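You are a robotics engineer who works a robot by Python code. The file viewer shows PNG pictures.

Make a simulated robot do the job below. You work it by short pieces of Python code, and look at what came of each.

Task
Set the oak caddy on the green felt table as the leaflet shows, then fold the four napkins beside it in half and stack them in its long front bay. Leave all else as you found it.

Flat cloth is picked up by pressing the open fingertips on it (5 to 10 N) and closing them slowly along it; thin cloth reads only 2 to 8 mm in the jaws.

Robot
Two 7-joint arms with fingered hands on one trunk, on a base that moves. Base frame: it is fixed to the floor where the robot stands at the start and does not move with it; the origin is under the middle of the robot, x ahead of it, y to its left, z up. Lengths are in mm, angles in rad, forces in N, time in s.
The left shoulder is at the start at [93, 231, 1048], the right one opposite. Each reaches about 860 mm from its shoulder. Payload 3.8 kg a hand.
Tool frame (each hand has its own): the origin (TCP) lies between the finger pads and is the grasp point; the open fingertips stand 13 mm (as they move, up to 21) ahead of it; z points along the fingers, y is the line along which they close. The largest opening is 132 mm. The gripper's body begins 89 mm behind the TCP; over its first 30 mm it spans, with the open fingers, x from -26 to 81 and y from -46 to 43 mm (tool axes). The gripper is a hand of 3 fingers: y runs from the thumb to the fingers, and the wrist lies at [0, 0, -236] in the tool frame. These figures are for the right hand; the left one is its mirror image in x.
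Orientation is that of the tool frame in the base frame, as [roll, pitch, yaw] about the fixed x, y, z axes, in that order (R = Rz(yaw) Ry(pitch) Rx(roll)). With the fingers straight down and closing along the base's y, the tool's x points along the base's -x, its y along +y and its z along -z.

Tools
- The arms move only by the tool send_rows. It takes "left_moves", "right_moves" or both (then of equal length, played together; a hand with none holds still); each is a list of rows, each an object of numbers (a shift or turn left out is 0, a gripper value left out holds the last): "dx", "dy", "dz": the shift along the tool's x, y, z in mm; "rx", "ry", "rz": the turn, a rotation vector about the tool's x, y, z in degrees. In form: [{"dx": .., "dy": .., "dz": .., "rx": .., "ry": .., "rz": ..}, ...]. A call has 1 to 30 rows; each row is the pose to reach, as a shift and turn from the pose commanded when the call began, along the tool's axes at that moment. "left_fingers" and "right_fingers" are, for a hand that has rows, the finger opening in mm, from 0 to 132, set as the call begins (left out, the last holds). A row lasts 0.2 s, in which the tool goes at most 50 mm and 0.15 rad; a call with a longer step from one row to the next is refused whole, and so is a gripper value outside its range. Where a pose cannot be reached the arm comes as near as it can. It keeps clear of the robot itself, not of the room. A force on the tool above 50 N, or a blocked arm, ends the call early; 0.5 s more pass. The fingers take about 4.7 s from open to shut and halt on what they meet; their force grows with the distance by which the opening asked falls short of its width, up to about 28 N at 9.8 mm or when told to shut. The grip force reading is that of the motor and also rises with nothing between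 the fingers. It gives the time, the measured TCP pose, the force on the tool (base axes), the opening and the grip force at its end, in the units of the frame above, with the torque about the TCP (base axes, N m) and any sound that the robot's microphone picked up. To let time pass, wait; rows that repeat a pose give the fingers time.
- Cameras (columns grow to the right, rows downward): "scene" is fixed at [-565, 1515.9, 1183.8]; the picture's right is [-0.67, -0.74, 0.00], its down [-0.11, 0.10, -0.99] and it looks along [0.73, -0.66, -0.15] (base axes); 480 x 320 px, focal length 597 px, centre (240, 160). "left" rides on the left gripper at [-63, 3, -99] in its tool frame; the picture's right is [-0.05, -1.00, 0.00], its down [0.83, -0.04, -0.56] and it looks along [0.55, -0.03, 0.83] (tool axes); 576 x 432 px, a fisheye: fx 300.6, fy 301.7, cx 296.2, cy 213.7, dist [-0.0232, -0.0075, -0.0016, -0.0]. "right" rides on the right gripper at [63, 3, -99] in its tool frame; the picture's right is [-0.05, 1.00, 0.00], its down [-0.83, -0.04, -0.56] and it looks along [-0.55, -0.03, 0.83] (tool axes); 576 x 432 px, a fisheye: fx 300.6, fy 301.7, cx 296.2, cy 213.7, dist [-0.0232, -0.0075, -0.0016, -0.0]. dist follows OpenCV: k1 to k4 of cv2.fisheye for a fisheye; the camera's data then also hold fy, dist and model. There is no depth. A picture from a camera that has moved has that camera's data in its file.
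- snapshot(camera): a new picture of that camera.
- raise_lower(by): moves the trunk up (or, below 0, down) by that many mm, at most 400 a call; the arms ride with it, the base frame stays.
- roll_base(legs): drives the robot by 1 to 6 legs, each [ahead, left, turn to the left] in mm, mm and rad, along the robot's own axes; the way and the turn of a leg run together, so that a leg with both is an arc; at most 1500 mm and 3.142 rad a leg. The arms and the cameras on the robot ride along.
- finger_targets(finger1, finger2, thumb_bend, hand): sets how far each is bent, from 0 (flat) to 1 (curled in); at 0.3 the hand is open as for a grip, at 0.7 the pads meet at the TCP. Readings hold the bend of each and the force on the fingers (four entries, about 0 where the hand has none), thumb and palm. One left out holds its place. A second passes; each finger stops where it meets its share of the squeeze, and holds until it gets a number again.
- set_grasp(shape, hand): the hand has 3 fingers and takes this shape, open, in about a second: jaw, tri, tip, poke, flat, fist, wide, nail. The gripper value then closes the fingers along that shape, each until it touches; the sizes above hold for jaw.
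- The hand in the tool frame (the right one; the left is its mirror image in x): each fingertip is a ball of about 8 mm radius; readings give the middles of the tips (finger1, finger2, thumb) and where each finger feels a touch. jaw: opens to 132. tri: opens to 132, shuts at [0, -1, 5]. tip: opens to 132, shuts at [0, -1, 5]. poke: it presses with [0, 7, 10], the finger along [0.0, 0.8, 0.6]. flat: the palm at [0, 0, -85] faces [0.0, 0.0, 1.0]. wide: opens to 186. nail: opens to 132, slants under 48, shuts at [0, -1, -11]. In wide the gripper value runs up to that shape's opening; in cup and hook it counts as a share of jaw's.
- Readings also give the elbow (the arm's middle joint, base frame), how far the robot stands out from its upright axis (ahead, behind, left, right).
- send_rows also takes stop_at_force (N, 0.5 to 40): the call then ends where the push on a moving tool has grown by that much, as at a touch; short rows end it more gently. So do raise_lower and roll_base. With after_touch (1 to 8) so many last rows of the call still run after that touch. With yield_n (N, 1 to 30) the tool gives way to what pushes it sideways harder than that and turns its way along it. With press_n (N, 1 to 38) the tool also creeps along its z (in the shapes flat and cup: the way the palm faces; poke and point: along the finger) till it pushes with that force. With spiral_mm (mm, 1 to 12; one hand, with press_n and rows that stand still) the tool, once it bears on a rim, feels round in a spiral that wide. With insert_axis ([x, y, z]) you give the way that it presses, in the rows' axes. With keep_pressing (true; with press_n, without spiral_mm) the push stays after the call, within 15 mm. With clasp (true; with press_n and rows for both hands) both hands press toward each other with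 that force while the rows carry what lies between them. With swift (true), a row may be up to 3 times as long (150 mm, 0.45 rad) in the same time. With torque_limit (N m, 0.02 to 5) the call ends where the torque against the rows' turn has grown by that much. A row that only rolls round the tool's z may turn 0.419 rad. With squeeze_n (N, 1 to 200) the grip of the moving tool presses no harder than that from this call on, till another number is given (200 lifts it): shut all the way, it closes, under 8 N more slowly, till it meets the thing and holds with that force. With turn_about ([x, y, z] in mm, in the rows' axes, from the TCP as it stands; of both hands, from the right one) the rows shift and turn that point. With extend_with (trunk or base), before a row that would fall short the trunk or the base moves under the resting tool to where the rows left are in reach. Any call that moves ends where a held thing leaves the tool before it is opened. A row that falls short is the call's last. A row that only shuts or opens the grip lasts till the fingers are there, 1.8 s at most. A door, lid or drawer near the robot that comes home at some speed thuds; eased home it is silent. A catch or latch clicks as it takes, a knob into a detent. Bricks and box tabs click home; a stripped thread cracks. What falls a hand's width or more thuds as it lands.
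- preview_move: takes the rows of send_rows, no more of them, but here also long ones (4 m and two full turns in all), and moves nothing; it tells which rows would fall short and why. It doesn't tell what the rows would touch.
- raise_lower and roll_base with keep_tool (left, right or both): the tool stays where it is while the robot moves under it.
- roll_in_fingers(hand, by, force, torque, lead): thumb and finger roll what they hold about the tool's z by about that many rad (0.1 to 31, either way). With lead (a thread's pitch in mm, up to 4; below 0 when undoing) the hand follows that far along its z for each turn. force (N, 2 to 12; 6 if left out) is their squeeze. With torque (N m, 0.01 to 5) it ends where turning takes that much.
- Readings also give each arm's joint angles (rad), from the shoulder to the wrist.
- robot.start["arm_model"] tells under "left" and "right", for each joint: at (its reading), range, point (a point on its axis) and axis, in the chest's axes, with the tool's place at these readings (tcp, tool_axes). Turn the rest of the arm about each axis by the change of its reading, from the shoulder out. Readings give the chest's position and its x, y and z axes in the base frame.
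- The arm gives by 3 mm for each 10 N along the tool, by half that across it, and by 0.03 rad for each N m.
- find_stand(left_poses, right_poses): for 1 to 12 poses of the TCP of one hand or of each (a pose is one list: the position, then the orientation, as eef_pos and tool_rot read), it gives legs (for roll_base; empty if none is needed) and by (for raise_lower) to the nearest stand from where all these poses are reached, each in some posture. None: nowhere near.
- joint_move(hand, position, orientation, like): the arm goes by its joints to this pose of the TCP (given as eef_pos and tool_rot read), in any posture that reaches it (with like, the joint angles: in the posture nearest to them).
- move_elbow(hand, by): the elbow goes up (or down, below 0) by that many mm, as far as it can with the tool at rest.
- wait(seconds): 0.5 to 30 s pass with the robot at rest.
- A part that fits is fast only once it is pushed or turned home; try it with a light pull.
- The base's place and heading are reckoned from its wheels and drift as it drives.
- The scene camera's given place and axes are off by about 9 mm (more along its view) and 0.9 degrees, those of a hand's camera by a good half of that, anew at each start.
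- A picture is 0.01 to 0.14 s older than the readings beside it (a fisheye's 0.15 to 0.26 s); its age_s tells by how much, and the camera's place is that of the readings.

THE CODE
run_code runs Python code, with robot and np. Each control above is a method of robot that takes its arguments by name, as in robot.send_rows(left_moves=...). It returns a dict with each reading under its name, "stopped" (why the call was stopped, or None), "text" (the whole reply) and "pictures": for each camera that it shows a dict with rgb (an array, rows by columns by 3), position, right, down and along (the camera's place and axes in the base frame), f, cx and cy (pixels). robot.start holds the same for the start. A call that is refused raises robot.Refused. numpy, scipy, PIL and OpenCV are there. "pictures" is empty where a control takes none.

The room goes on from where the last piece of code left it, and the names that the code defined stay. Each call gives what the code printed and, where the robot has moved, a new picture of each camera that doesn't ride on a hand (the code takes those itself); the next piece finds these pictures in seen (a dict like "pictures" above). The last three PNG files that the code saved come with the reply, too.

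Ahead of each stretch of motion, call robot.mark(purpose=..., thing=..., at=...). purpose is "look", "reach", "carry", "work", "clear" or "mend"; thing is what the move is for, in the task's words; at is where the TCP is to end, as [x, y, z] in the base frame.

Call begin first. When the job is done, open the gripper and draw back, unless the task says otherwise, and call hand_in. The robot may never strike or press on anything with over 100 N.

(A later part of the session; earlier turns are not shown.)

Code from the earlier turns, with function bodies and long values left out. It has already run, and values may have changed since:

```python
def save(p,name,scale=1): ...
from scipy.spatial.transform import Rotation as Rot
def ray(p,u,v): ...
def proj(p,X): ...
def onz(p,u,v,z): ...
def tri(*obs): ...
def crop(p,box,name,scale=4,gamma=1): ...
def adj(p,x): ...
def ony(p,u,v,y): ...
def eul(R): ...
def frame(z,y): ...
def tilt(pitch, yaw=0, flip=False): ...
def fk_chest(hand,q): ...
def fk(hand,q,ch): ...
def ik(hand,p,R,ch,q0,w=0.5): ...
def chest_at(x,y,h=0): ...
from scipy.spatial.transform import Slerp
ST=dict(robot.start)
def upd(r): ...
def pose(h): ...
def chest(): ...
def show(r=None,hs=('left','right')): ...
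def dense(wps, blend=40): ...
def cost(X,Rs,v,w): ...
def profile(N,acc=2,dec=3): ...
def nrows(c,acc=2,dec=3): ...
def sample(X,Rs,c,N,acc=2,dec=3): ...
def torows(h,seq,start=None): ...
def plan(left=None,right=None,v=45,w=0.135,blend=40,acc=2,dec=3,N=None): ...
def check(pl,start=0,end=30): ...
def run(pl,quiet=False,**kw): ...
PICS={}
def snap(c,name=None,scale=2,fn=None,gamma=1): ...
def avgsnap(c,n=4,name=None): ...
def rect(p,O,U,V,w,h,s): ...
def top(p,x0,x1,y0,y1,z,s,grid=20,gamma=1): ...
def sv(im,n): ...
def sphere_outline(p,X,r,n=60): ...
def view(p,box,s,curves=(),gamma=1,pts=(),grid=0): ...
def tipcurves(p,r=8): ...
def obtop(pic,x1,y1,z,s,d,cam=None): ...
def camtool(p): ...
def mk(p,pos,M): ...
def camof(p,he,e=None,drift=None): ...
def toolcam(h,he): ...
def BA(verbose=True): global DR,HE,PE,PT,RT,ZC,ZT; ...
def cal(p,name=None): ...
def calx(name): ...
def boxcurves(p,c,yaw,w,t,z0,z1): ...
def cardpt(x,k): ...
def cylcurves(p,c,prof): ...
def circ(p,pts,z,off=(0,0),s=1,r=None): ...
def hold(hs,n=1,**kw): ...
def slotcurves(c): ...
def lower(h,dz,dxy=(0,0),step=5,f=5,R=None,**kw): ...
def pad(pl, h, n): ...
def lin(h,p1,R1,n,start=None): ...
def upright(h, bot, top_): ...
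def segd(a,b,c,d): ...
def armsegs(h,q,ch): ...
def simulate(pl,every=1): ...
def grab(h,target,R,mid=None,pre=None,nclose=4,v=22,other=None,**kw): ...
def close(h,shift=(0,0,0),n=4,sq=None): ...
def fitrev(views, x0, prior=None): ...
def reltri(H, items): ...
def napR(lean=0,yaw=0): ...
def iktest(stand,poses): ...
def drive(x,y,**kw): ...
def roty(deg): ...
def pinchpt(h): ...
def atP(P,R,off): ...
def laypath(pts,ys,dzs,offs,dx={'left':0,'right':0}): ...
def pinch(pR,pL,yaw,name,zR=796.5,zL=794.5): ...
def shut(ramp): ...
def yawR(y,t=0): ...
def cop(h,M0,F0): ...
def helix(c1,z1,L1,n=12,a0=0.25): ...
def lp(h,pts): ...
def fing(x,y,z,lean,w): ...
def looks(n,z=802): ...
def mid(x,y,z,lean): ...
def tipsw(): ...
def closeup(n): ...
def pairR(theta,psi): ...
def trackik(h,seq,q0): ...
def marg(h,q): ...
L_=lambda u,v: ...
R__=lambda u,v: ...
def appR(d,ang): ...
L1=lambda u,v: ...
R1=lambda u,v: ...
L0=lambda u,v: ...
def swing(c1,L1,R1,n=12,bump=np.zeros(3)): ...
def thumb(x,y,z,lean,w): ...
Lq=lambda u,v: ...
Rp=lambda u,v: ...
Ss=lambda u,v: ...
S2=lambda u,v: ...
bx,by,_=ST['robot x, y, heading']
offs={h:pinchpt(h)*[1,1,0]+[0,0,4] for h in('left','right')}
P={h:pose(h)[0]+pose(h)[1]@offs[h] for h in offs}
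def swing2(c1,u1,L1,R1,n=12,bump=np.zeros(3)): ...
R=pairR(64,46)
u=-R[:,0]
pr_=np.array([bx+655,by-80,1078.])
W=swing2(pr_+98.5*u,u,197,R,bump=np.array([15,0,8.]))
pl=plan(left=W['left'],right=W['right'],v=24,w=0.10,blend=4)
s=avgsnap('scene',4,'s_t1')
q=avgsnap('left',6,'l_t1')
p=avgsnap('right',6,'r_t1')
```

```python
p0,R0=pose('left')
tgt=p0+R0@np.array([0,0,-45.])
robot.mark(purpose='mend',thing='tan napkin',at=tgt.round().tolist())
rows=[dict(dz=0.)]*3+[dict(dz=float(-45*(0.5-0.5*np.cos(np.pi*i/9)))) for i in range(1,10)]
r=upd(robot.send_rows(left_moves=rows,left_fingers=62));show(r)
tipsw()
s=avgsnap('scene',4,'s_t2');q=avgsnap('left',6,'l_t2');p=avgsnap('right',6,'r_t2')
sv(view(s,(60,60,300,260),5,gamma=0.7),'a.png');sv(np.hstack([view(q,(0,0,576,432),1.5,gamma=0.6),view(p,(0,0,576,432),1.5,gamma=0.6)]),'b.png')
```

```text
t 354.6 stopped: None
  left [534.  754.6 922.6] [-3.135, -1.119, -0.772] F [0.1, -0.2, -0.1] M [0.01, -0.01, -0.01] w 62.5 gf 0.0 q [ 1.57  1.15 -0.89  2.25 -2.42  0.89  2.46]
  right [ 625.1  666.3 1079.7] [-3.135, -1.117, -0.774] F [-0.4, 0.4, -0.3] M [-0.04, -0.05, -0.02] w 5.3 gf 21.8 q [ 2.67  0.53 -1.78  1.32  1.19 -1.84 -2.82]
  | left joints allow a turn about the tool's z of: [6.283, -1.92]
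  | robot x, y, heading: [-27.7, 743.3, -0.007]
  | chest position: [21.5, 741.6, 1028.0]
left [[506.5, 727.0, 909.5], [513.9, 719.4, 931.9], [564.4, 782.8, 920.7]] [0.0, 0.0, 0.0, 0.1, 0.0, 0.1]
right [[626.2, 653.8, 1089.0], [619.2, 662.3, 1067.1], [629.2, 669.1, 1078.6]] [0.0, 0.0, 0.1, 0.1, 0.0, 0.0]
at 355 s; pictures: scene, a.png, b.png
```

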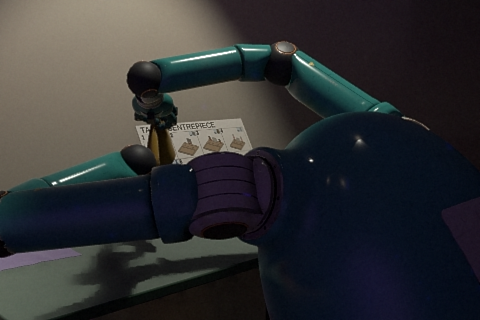

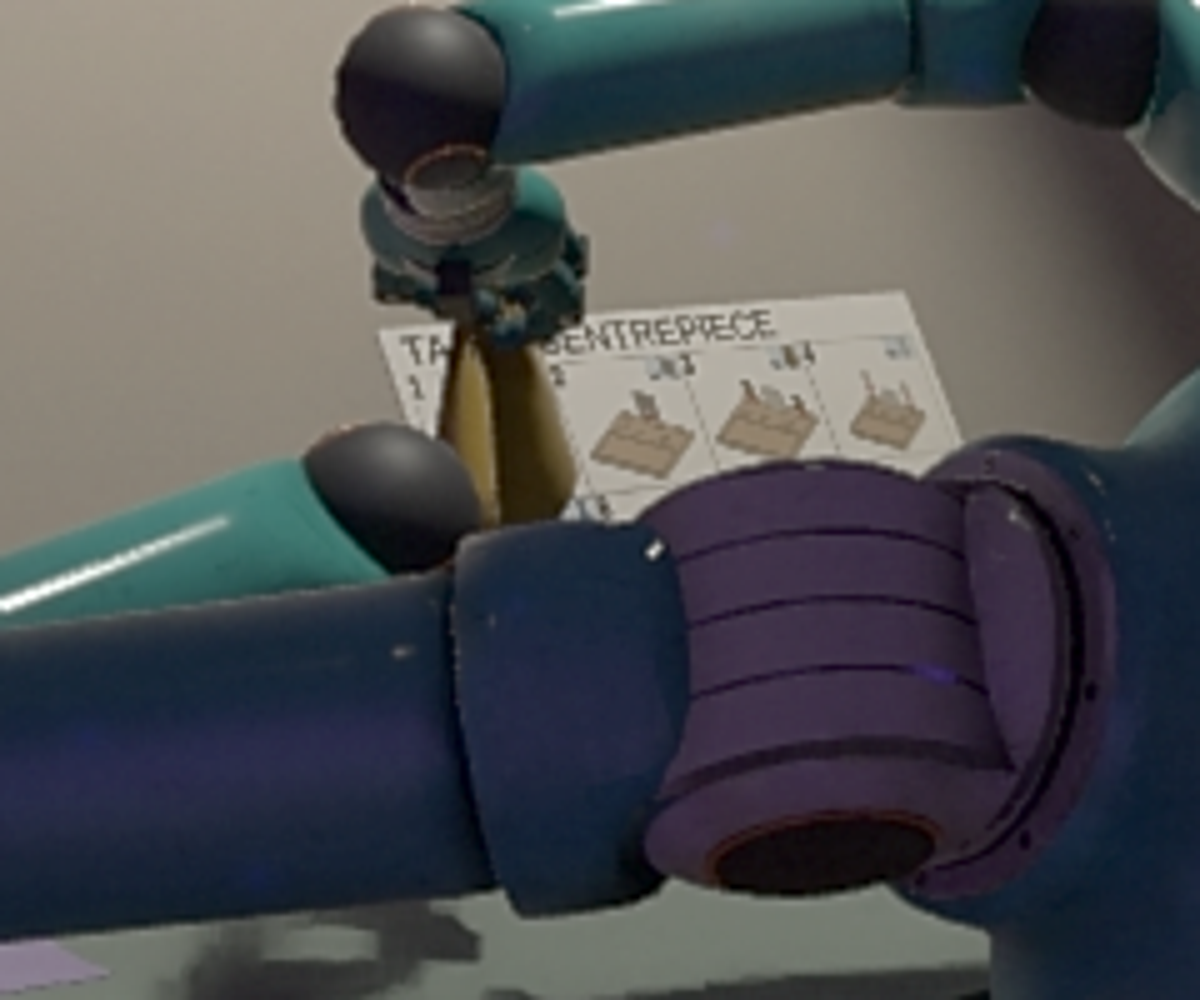

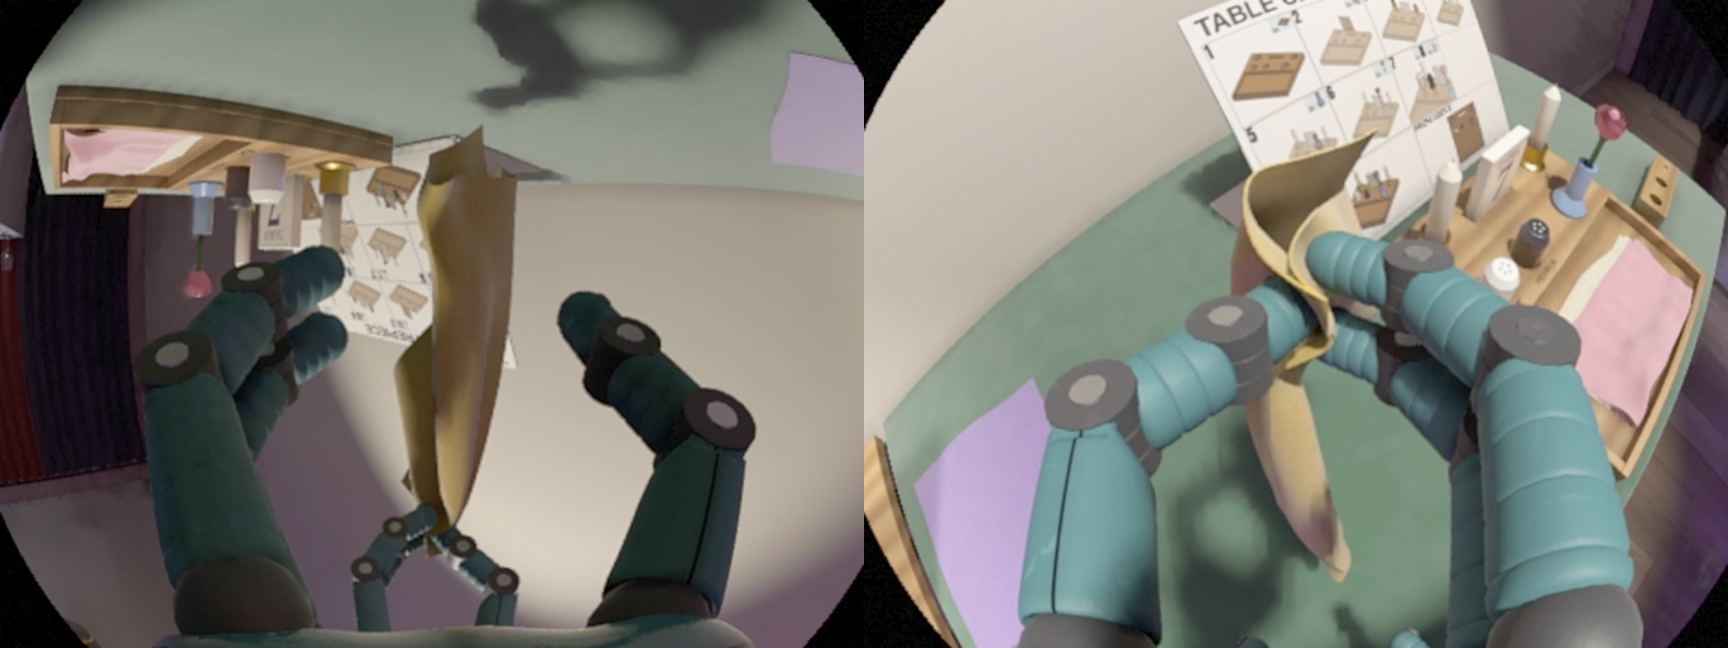

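```python
q=avgsnap('left',12,'l_t2');p=avgsnap('right',12,'r_t2')
sv(view(q,(240,70,380,210),9,gamma=0.6),'a.png')
sv(view(q,(230,70,380,380),4.5,gamma=0.5),'b.png')
sv(view(p,(230,200,370,400),6,gamma=0.8),'c.png')
print(cal(q)['position'],cal(p)['position'])
```

```text
[438.63 837.47 906.34] [ 579.9   706.25 1180.02]
at 355 s; pictures: a.png, b.png, c.png
```

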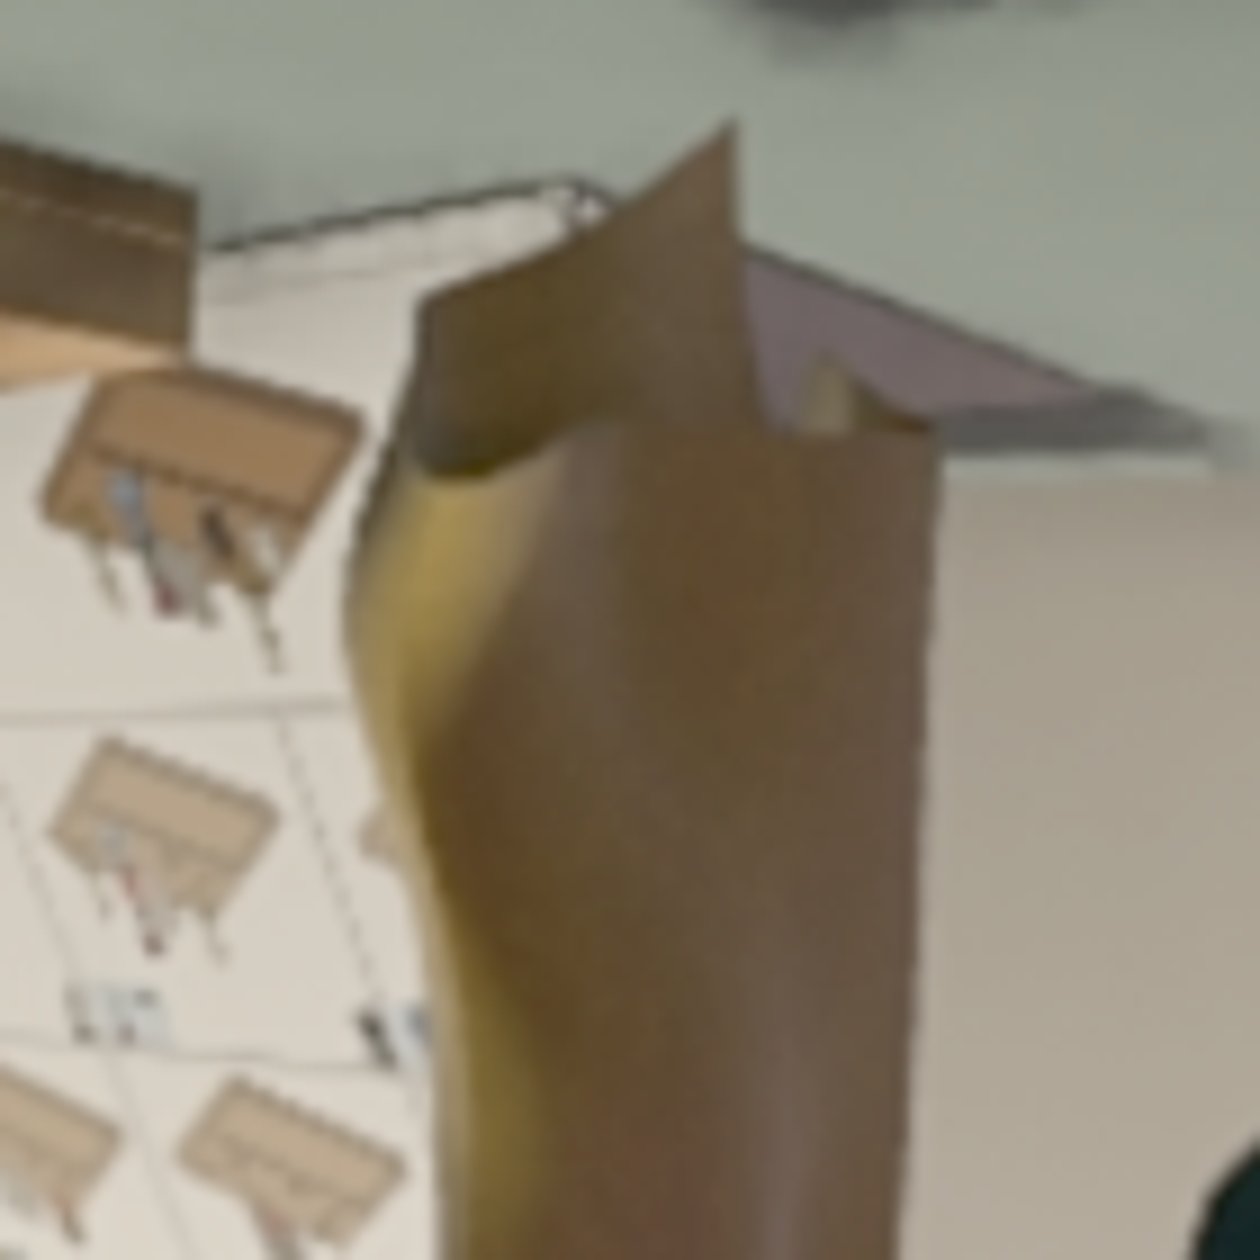

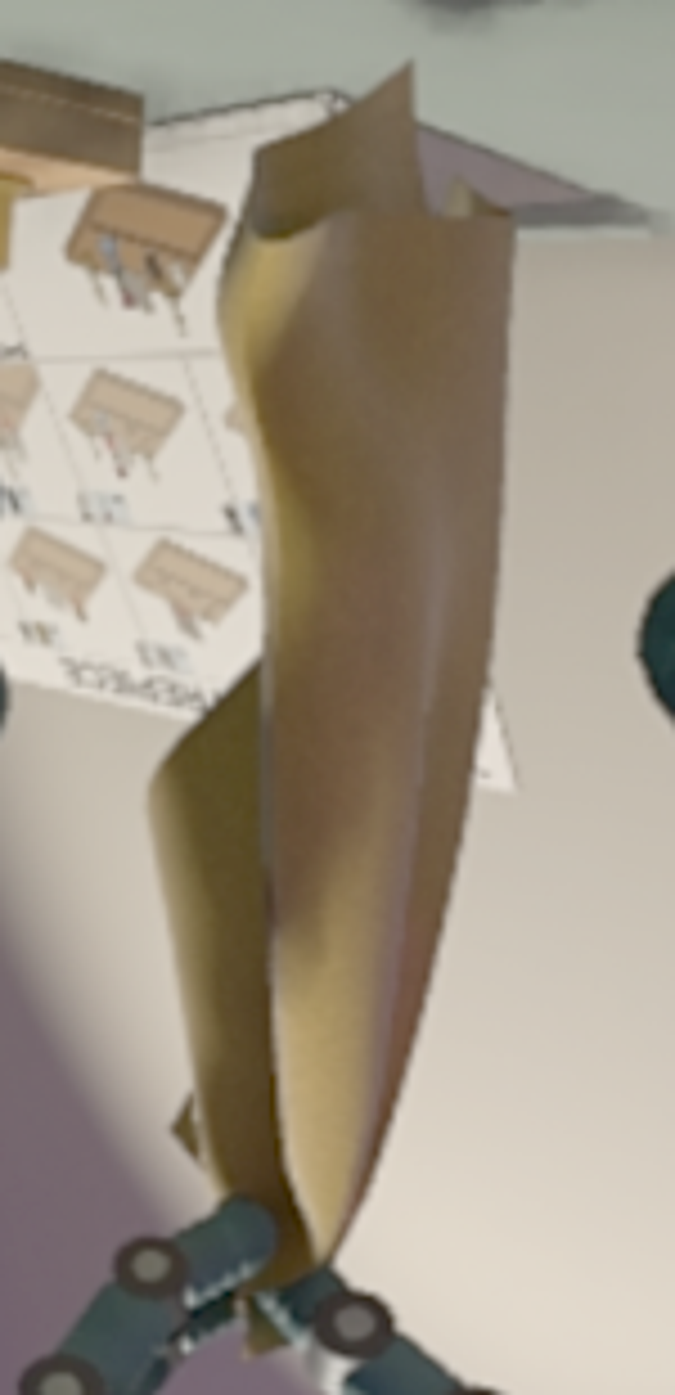

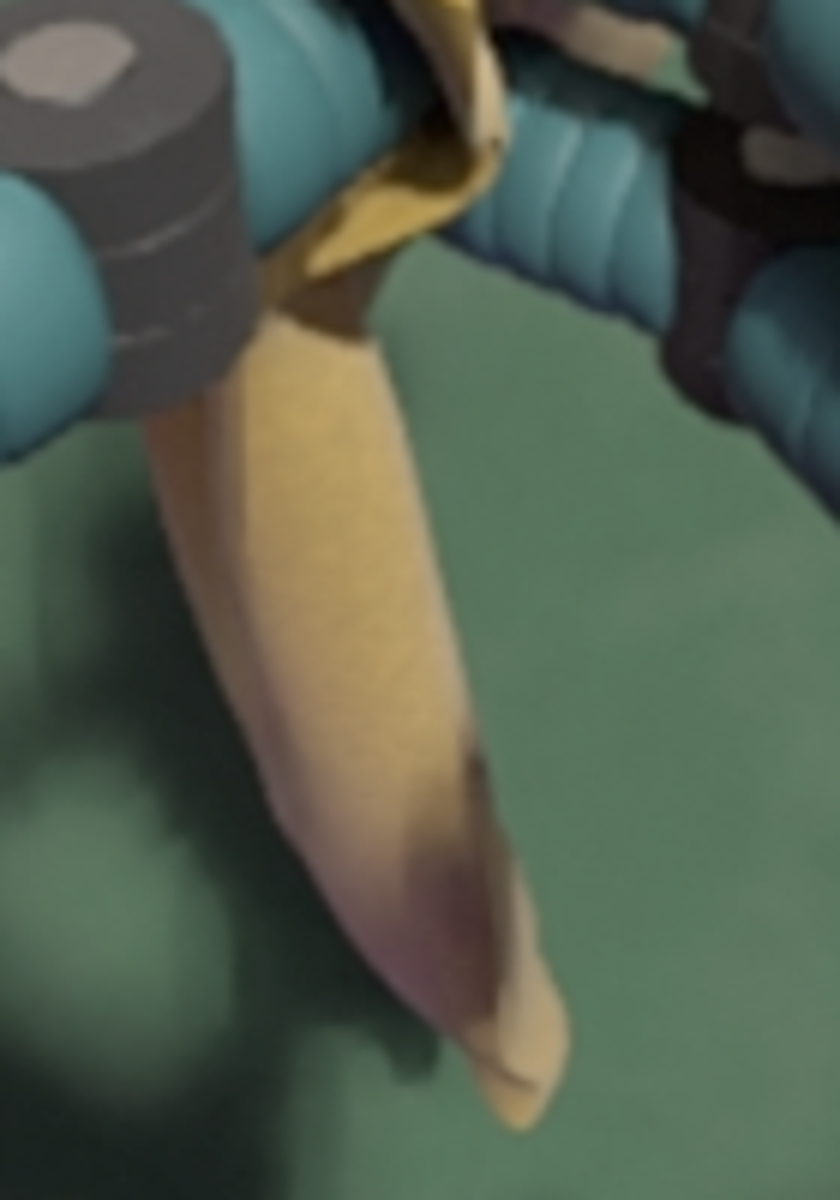

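```python
Q=cal('l_t2');Pp=cal('r_t2')
L=lambda x,y:(240+x/9,70+y/9)
Rr=lambda x,y:(230+x/6,200+y/6)
print('nose',tri((Q,*L(460,478)),(Pp,*Rr(520,1130))))
print('nose2',tri((Q,*L(430,470)),(Pp,*Rr(520,1130))))
print('bulge',tri((Q,*L(345,600)),(Pp,*Rr(568,1030))))
# epipolar curves of left points in right image
pts=[(733,118),(425,300),(410,460),(460,478),(590,420),(780,435),(940,430),(825,350)]
cur=[]
for i,(x,y) in enumerate(pts):
    o,d=ray(Q,*L(x,y));X=o+np.outer(np.linspace(140,320,40),d);cur.append((proj(Pp,X),i%4))
    print((x,y),'d',d.round(3),[ (o+d*t).round(0).tolist() for t in (170,200,230,260)])
sv(view(PICS['r_t2'],(220,200,380,420),5.5,gamma=0.7,curves=cur),'a.png')
pr,Rr_=pose('right');print(pr+Rr_@offs['right'])
```

```text
nose (array([562.83, 717.33, 876.94]), [0.7, 0.7])
nose2 (array([562.13, 716.65, 876.48]), [0.3, 0.3])
bulge (array([569.68, 699.99, 883.13]), [0.8, 0.8])
(733, 118) d [ 0.75 -0.59 -0.3 ] [[566.0, 737.0, 855.0], [588.0, 719.0, 846.0], [611.0, 702.0, 837.0], [633.0, 684.0, 828.0]]
(425, 300) d [ 0.69 -0.69 -0.23] [[556.0, 721.0, 867.0], [577.0, 701.0, 860.0], [598.0, 680.0, 853.0], [618.0, 659.0, 846.0]]
(410, 460) d [ 0.7  -0.69 -0.17] [[557.0, 719.0, 877.0], [578.0, 698.0, 872.0], [599.0, 678.0, 866.0], [620.0, 657.0, 861.0]]
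(460, 478) d [ 0.71 -0.68 -0.17] [[560.0, 721.0, 878.0], [581.0, 701.0, 873.0], [602.0, 680.0, 868.0], [624.0, 660.0, 863.0]]
(590, 420) d [ 0.74 -0.65 -0.19] [[564.0, 728.0, 874.0], [587.0, 708.0, 868.0], [609.0, 689.0, 862.0], [631.0, 670.0, 857.0]]
(780, 435) d [ 0.78 -0.59 -0.19] [[572.0, 737.0, 874.0], [595.0, 719.0, 869.0], [619.0, 701.0, 863.0], [642.0, 684.0, 857.0]]
(940, 430) d [ 0.82 -0.54 -0.19] [[577.0, 745.0, 873.0], [602.0, 729.0, 868.0], [626.0, 712.0, 862.0], [651.0, 696.0, 856.0]]
(825, 350) d [ 0.79 -0.58 -0.22] [[572.0, 740.0, 869.0], [596.0, 722.0, 862.0], [620.0, 705.0, 856.0], [643.0, 688.0, 849.0]]
[ 626.72  662.8  1077.94]
at 355 s; pictures: a.png
```

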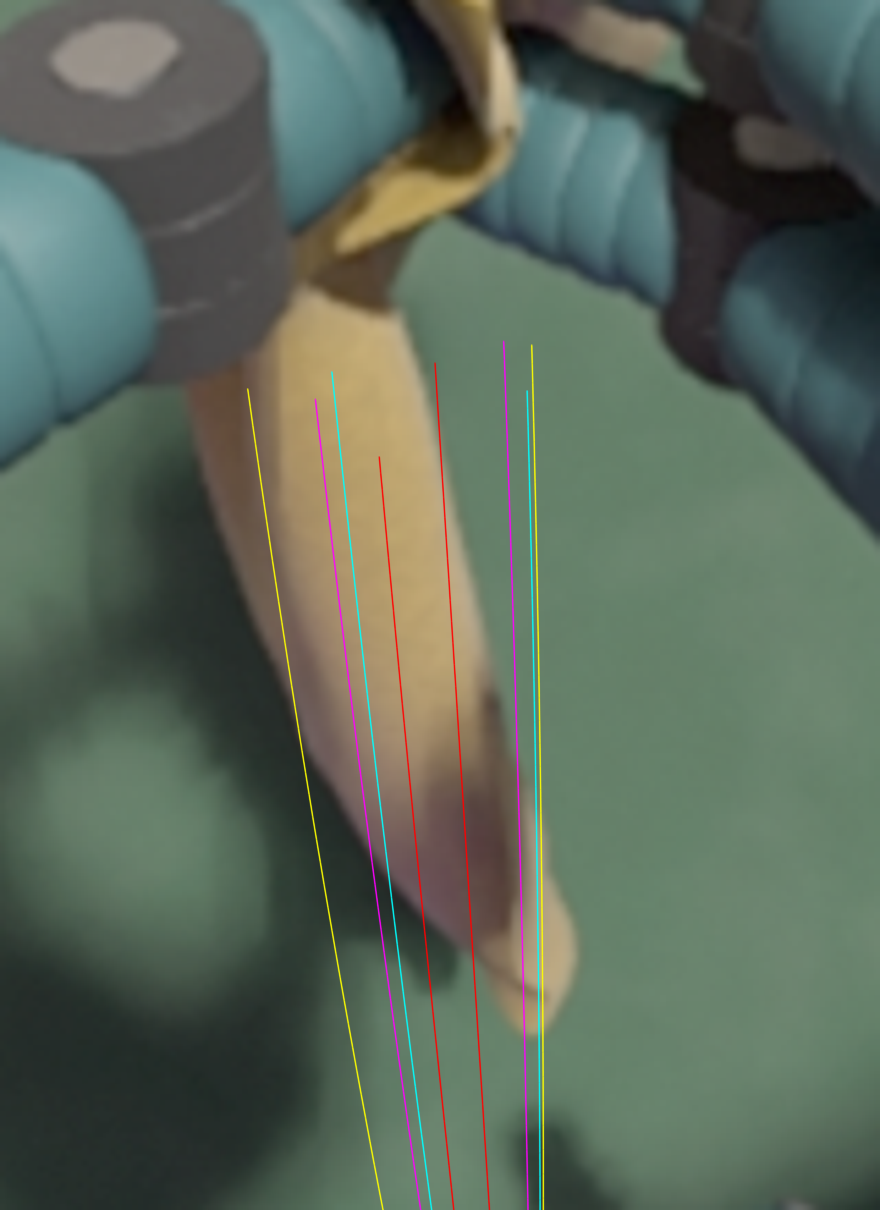

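```python
nose=np.array([562.5,717,876.7]);PR=pr+Rr_@offs['right']
d=PR-nose;d/=np.linalg.norm(d)
R1=appR(d,-66);T=nose+32*d+np.array([16,-6,-6.]);pre=T-R1[:,2]*52
print(d,R1.round(2),T,pre)
pl=plan(left=[(pre,R1)],v=14,w=0.06);check(pl)
```

```text
[ 0.29 -0.25  0.92] [[ 0.29 -0.88  0.38]
 [-0.25 -0.45 -0.86]
 [ 0.92  0.16 -0.35]] [587.92 703.05 900.23] [568.12 747.51 918.52]
rows 9 preview: every row is in reach
left fingertips at the last pose, as now bent (base frame): [[532.0, 729.0, 912.0], [540.0, 723.0, 934.0], [606.0, 763.0, 911.0]]
at 355 s; pictures: scene
```

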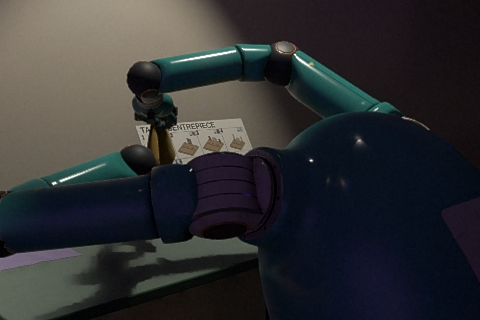

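```python
robot.mark(purpose='mend',thing='tan napkin',at=T.round().tolist())
run(pl)
q=avgsnap('left',12,'l_t3');p=avgsnap('right',6,'r_t3')
sv(view(q,(220,50,400,230),7,gamma=0.6),'a.png')
sv(view(q,(130,50,450,400),3.5,gamma=0.5),'b.png')
sv(view(p,(230,200,370,432),5,gamma=0.8),'c.png')
```

```text
t 356.8 stopped: None
  left [567.6 748.2 918.8] [2.707, -1.175, -0.691] F [0.2, -0.4, 0.5] M [0.09, 0.05, -0.02] w 62.5 gf 0.0 q [ 1.65  1.21 -1.05  1.89 -1.39  0.38  1.47]
  | left joints allow a turn about the tool's z of: [4.538, -3.84]
  | robot x, y, heading: [-27.7, 743.3, -0.007]
  | chest position: [21.7, 741.5, 1027.3]
at 357 s; pictures: scene, a.png, b.png, c.png
```

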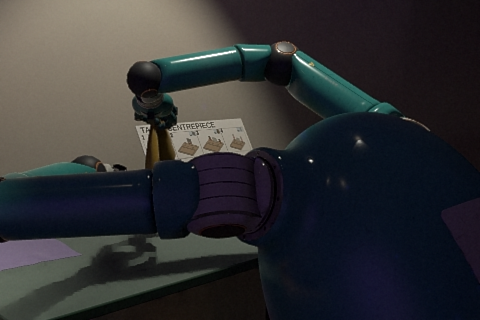

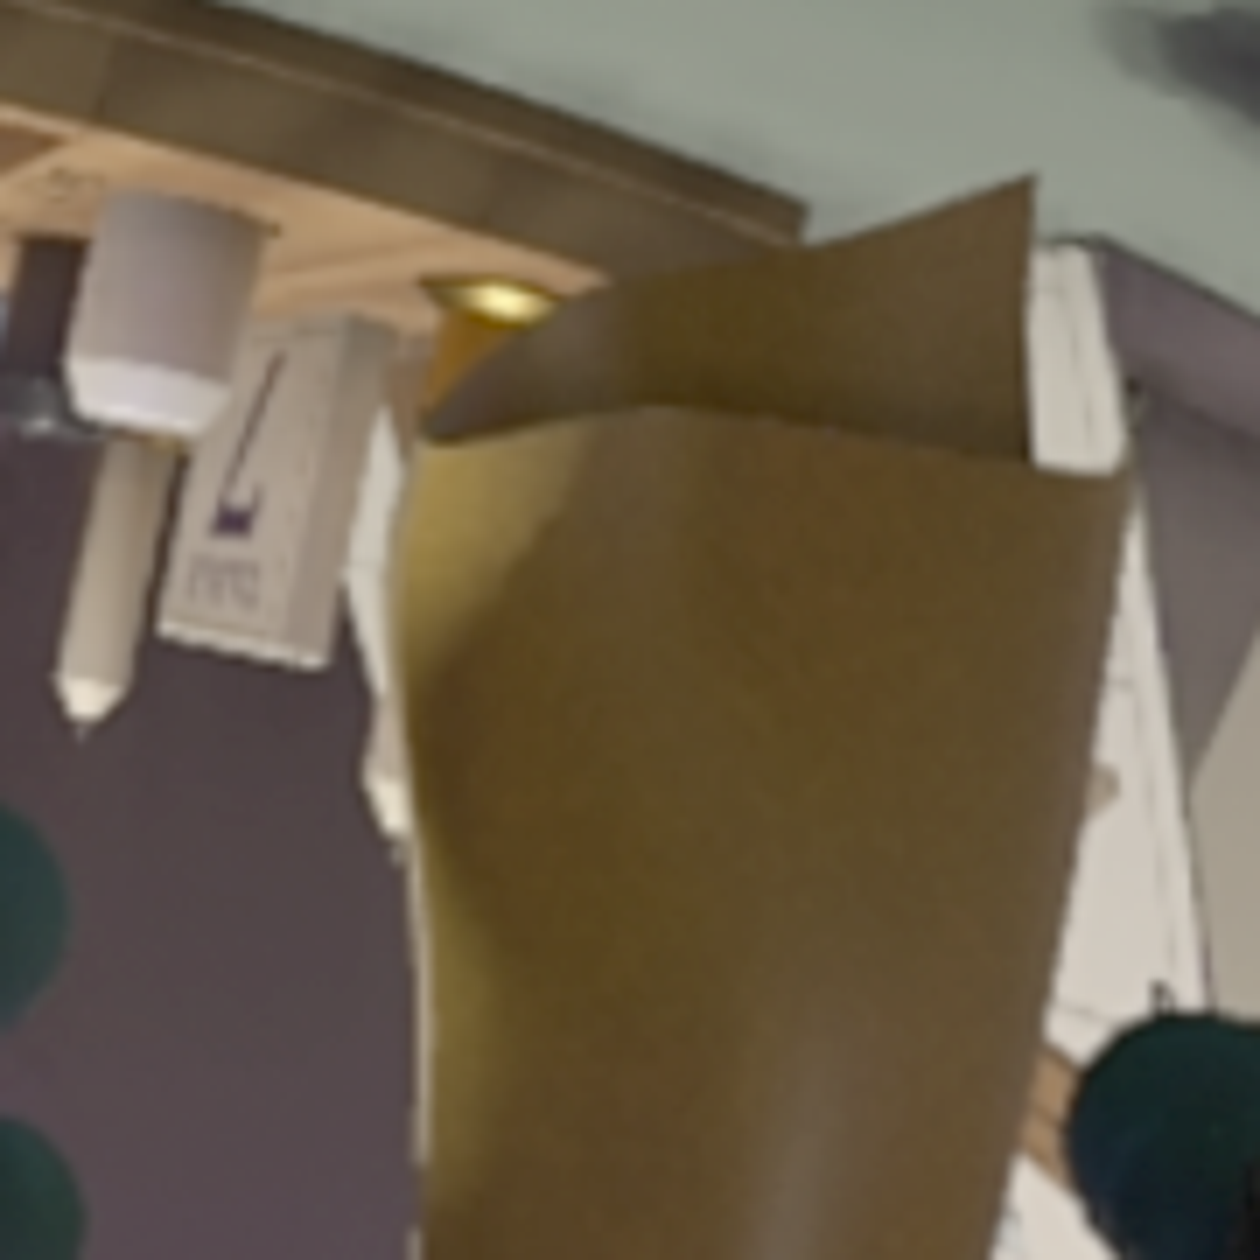

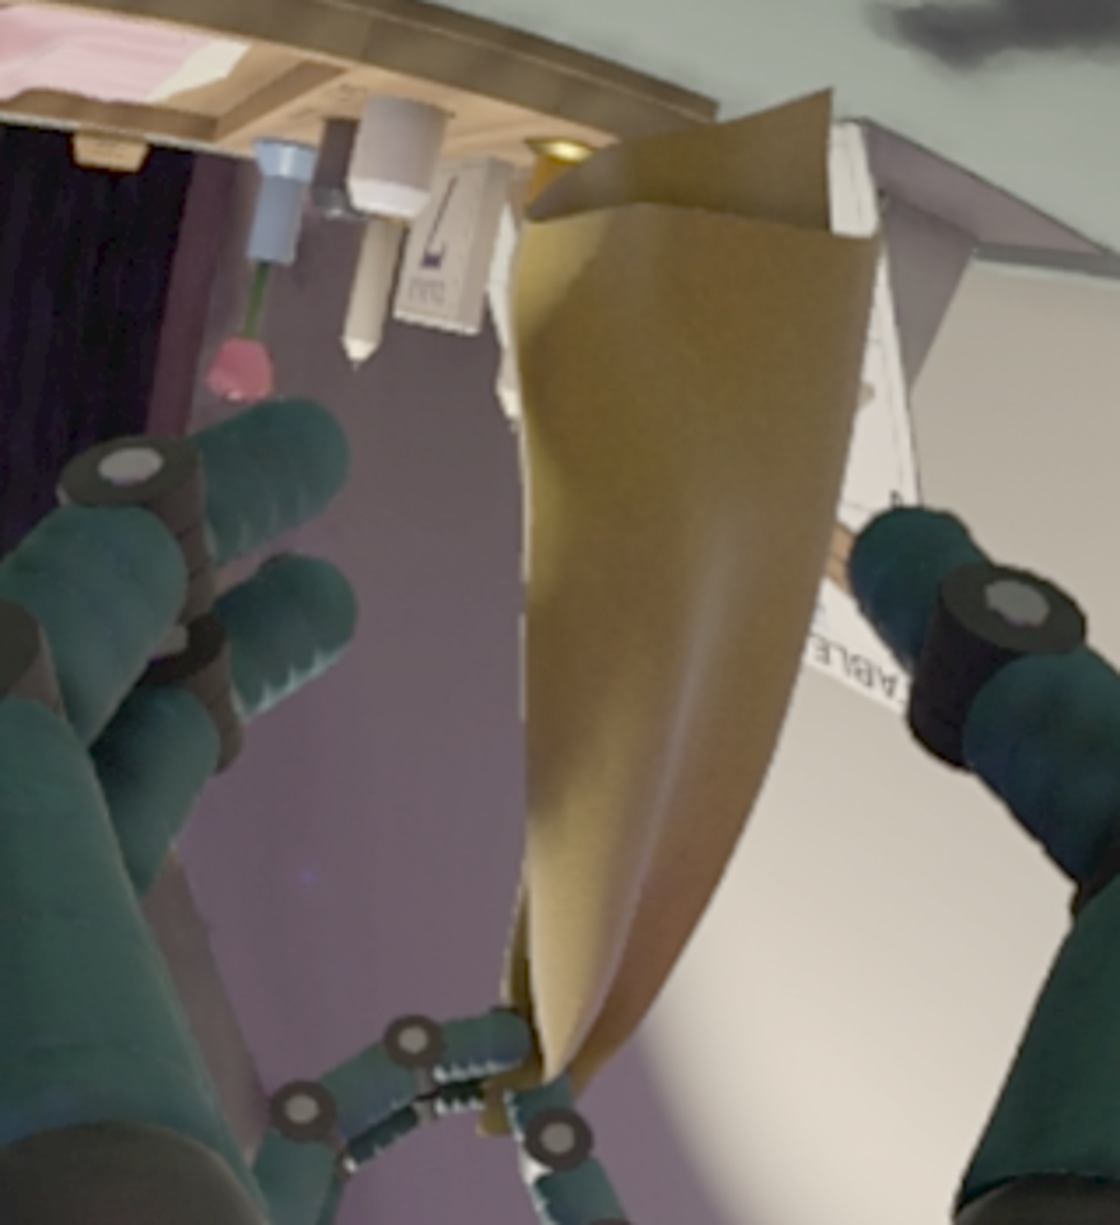

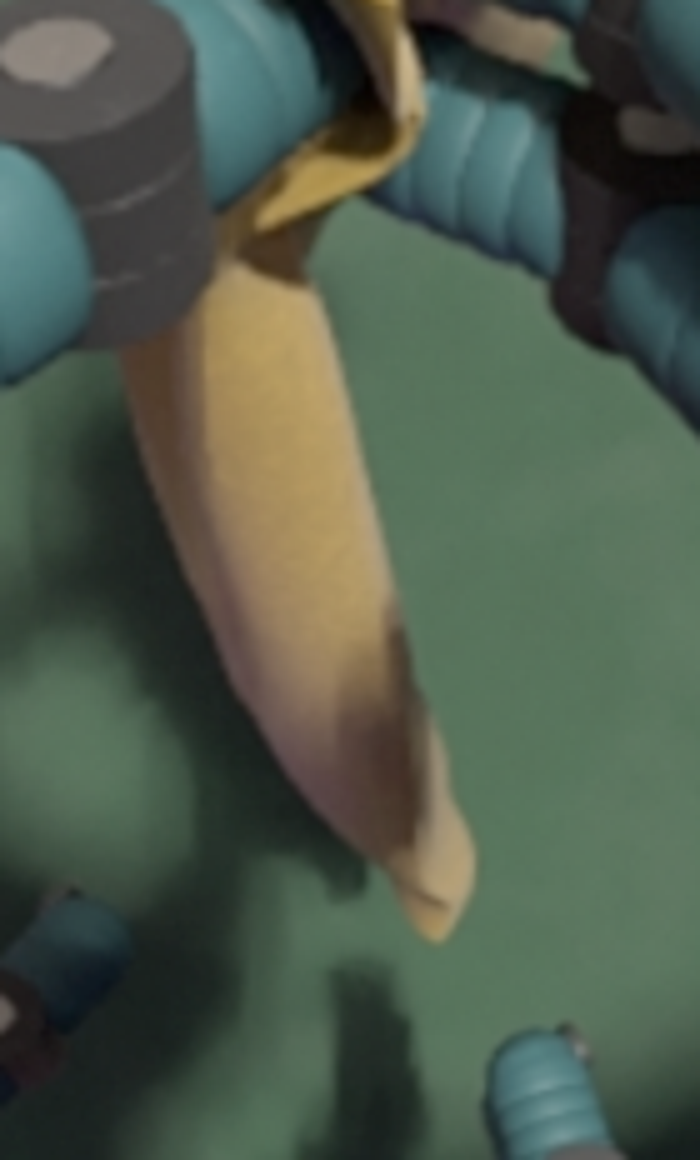

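```python
Q3=cal('l_t3');L3=lambda x,y:(220+x/7,50+y/7)
print('A',tri((Q,*L(733,118)),(Q3,*L3(1033,175))))
print('nose',tri((Q,*L(440,476)),(Q3,*L3(420,440))))
print('k1',tri((Q,*L(590,420)),(Q3,*L3(660,403))))
print('k2',tri((Q,*L(425,300)),(Q3,*L3(620,285))))
cur=[]
for i,(x,y) in enumerate([(825,350),(940,430),(780,435),(590,420),(425,300),(600,222)]):
    o,d_=ray(Q,*L(x,y));X=o+np.outer(np.linspace(140,340,40),d_);cur.append((proj(Q3,X),i%4))
sv(view(PICS['l_t3'],(260,60,410,160),9,gamma=0.6,curves=cur),'a.png')
sv(view(PICS['l_t3'],(350,70,410,140),16,gamma=0.6),'b.png')
```

```text
A (array([645.82, 673.89, 823.32]), [0.6, 0.6])
nose (array([562.21, 717.1 , 877.08]), [0.2, 0.2])
k1 (array([584.93, 709.74, 868.58]), [0.0, 0.0])
k2 (array([592.73, 684.72, 854.69]), [0.1, 0.1])
at 357 s; pictures: a.png, b.png
```

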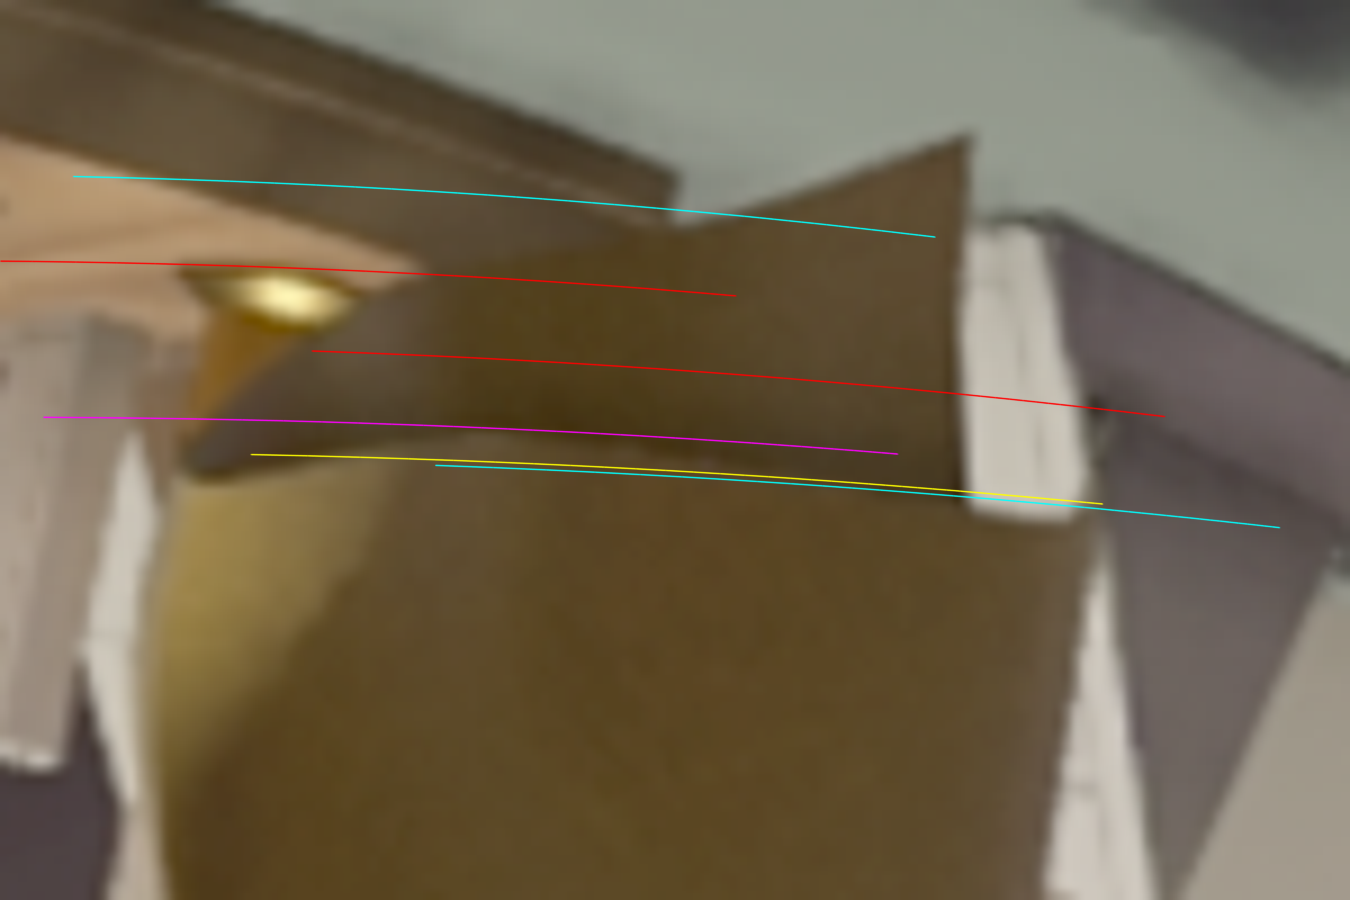

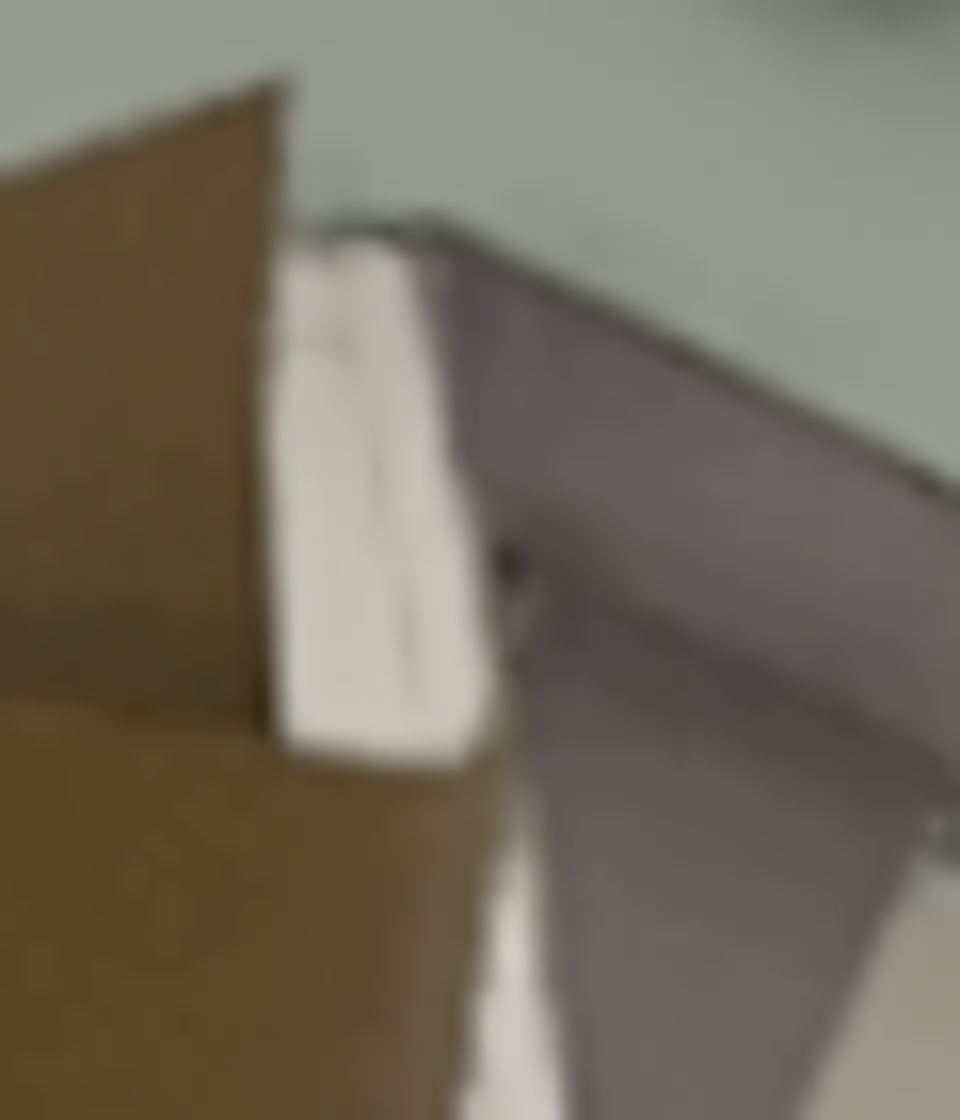

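```python
from scipy.optimize import least_squares
print('B',tri((Q,*L(825,350)),(Q3,382.2,104.4)))
e2=[(733,118),(670,172),(600,222),(510,265),(425,300),(412,380),(408,455),(430,472),(460,478),(520,460),(590,420),(680,428),(780,435),(860,433),(940,430),(880,402),(825,350)]
e3=[(1033,175),(920,215),(820,248),(720,265),(620,285),(540,325),(480,375),(440,415),(420,440),(460,442),(560,420),(660,403),(780,418),(900,440),(1030,465),(1110,475),(1128,440),(1135,385)]
E2=np.array([L(*a) for a in e2]);E3=np.array([L3(*a) for a in e3])
def dpl(Pq,C):
    a=C[:-1];b=C[1:];ab=b-a
    t=np.clip(((Pq[:,None]-a)*ab).sum(-1)/(ab*ab).sum(-1),0,1)
    return np.linalg.norm(Pq[:,None]-(a+t[...,None]*ab),axis=-1).min(1)
A_=np.array([645.8,673.9,823.3]);B_=tri((Q,*L(825,350)),(Q3,382.2,104.4))[0]
K=np.array([A_,[620,678,840],[592.7,684.7,854.7],[572,703,870],[562.2,717.1,877.1],[585,710,868.6],[610,708,866],[640,703,858],B_])
sK=np.r_[0,np.cumsum(np.linalg.norm(np.diff(K,axis=0),axis=1))];n=25
X0=np.stack([np.interp(np.linspace(0,sK[-1],n),sK,K[:,i]) for i in range(3)],1)
def res(x):
    X=x.reshape(-1,3);sl=np.linalg.norm(np.diff(X,axis=0),axis=1)
    c2=proj(Q,X);c3=proj(Q3,X)
    return np.r_[dpl(E2,c2),dpl(E3,c3),0.7*dpl(c2,E2),0.7*dpl(c3,E3),2*(c2[0]-E2[0]),2*(c2[-1]-E2[-1]),2*(c3[0]-E3[0]),2*(c3[-1]-E3[-1]),sl-sl.mean(),0.12*np.diff(X,2,axis=0).ravel()]
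so=least_squares(res,X0.ravel());X=so.x.reshape(-1,3);sl=np.linalg.norm(np.diff(X,axis=0),axis=1);print('len',sl.sum(),'cost',so.cost)
pL,RL=pose('left')
for i in range(n): print(i,X[i].round(0),'tool',(RL.T@(X[i]-pL)).round(0),'dist to R pinch %.0f'%np.linalg.norm(X[i]-PR))
```

```text
B (array([676.43, 663.54, 839.4 ]), [0.4, 0.4])
len 255.16924489992545 cost 8.1633498480791
0 [647. 673. 823.] tool [-46. -51. 128.] dist to R pinch 256
1 [638. 674. 829.] tool [-43. -43. 121.] dist to R pinch 249
2 [630. 676. 835.] tool [-41. -35. 115.] dist to R pinch 243
3 [621. 677. 841.] tool [-39. -28. 108.] dist to R pinch 238
4 [612. 679. 846.] tool [-37. -19. 102.] dist to R pinch 233
5 [602. 681. 850.] tool [-36. -11.  95.] dist to R pinch 230
6 [593. 684. 854.] tool [-36.  -4.  87.] dist to R pinch 227
7 [586. 691. 859.] tool [-36.  -0.  77.] dist to R pinch 225
8 [579. 697. 863.] tool [-35.   4.  68.] dist to R pinch 223
9 [573. 703. 868.] tool [-34.   7.  58.] dist to R pinch 220
10 [567. 710. 874.] tool [-32.  11.  48.] dist to R pinch 218
11 [562. 718. 877.] tool [-32.  12.  38.] dist to R pinch 218
12 [572. 716. 874.] tool [-32.   4.  45.] dist to R pinch 218
13 [581. 713. 870.] tool [-33.  -4.  52.] dist to R pinch 219
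14 [592. 711. 868.] tool [-31. -13.  59.] dist to R pinch 219
15 [602. 710. 866.] tool [-29. -22.  64.] dist to R pinch 218
16 [613. 710. 865.] tool [-27. -32.  69.] dist to R pinch 219
17 [624. 710. 863.] tool [-25. -41.  74.] dist to R pinch 220
18 [634. 708. 861.] tool [-24. -50.  80.] dist to R pinch 222
19 [642. 701. 858.] tool [-23. -54.  90.] dist to R pinch 224
20 [649. 694. 855.] tool [-21. -57. 100.] dist to R pinch 226
21 [656. 686. 852.] tool [-20. -61. 110.] dist to R pinch 229
22 [663. 679. 848.] tool [-20. -64. 120.] dist to R pinch 233
23 [669. 671. 844.] tool [-20. -67. 130.] dist to R pinch 238
24 [676. 664. 840.] tool [-20. -70. 141.] dist to R pinch 243
at 357 s; pictures: none, as the robot has not moved
```

```python
T=pL+RL@np.array([0,-5.5,53.5])
robot.mark(purpose='mend',thing='tan napkin',at=T.round().tolist())
pl=plan(left=[(T,RL)],v=10,w=0.06);run(pl)
q=avgsnap('left',12,'l_t4');p=avgsnap('right',6,'r_t4')
Q4=cal('l_t4')
sv(view(q,(130,30,470,400),3.3,gamma=0.5,pts=proj(Q4,X)),'a.png')
sv(view(p,(200,250,400,432),6,gamma=0.8),'c.png')
```

```text
t 358.7 stopped: None
  left [592.9 704.3 898.8] [2.709, -1.175, -0.693] F [0.2, -0.5, 0.3] M [0.07, 0.03, -0.02] w 62.5 gf 0.1 q [ 1.7   1.05 -1.11  1.75 -1.48  0.37  1.51]
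  | left joints allow a turn about the tool's z of: [4.538, -3.84]
  | robot x, y, heading: [-27.7, 743.3, -0.007]
  | chest position: [21.8, 741.5, 1027.3]
at 359 s; pictures: scene, a.png, c.png
```

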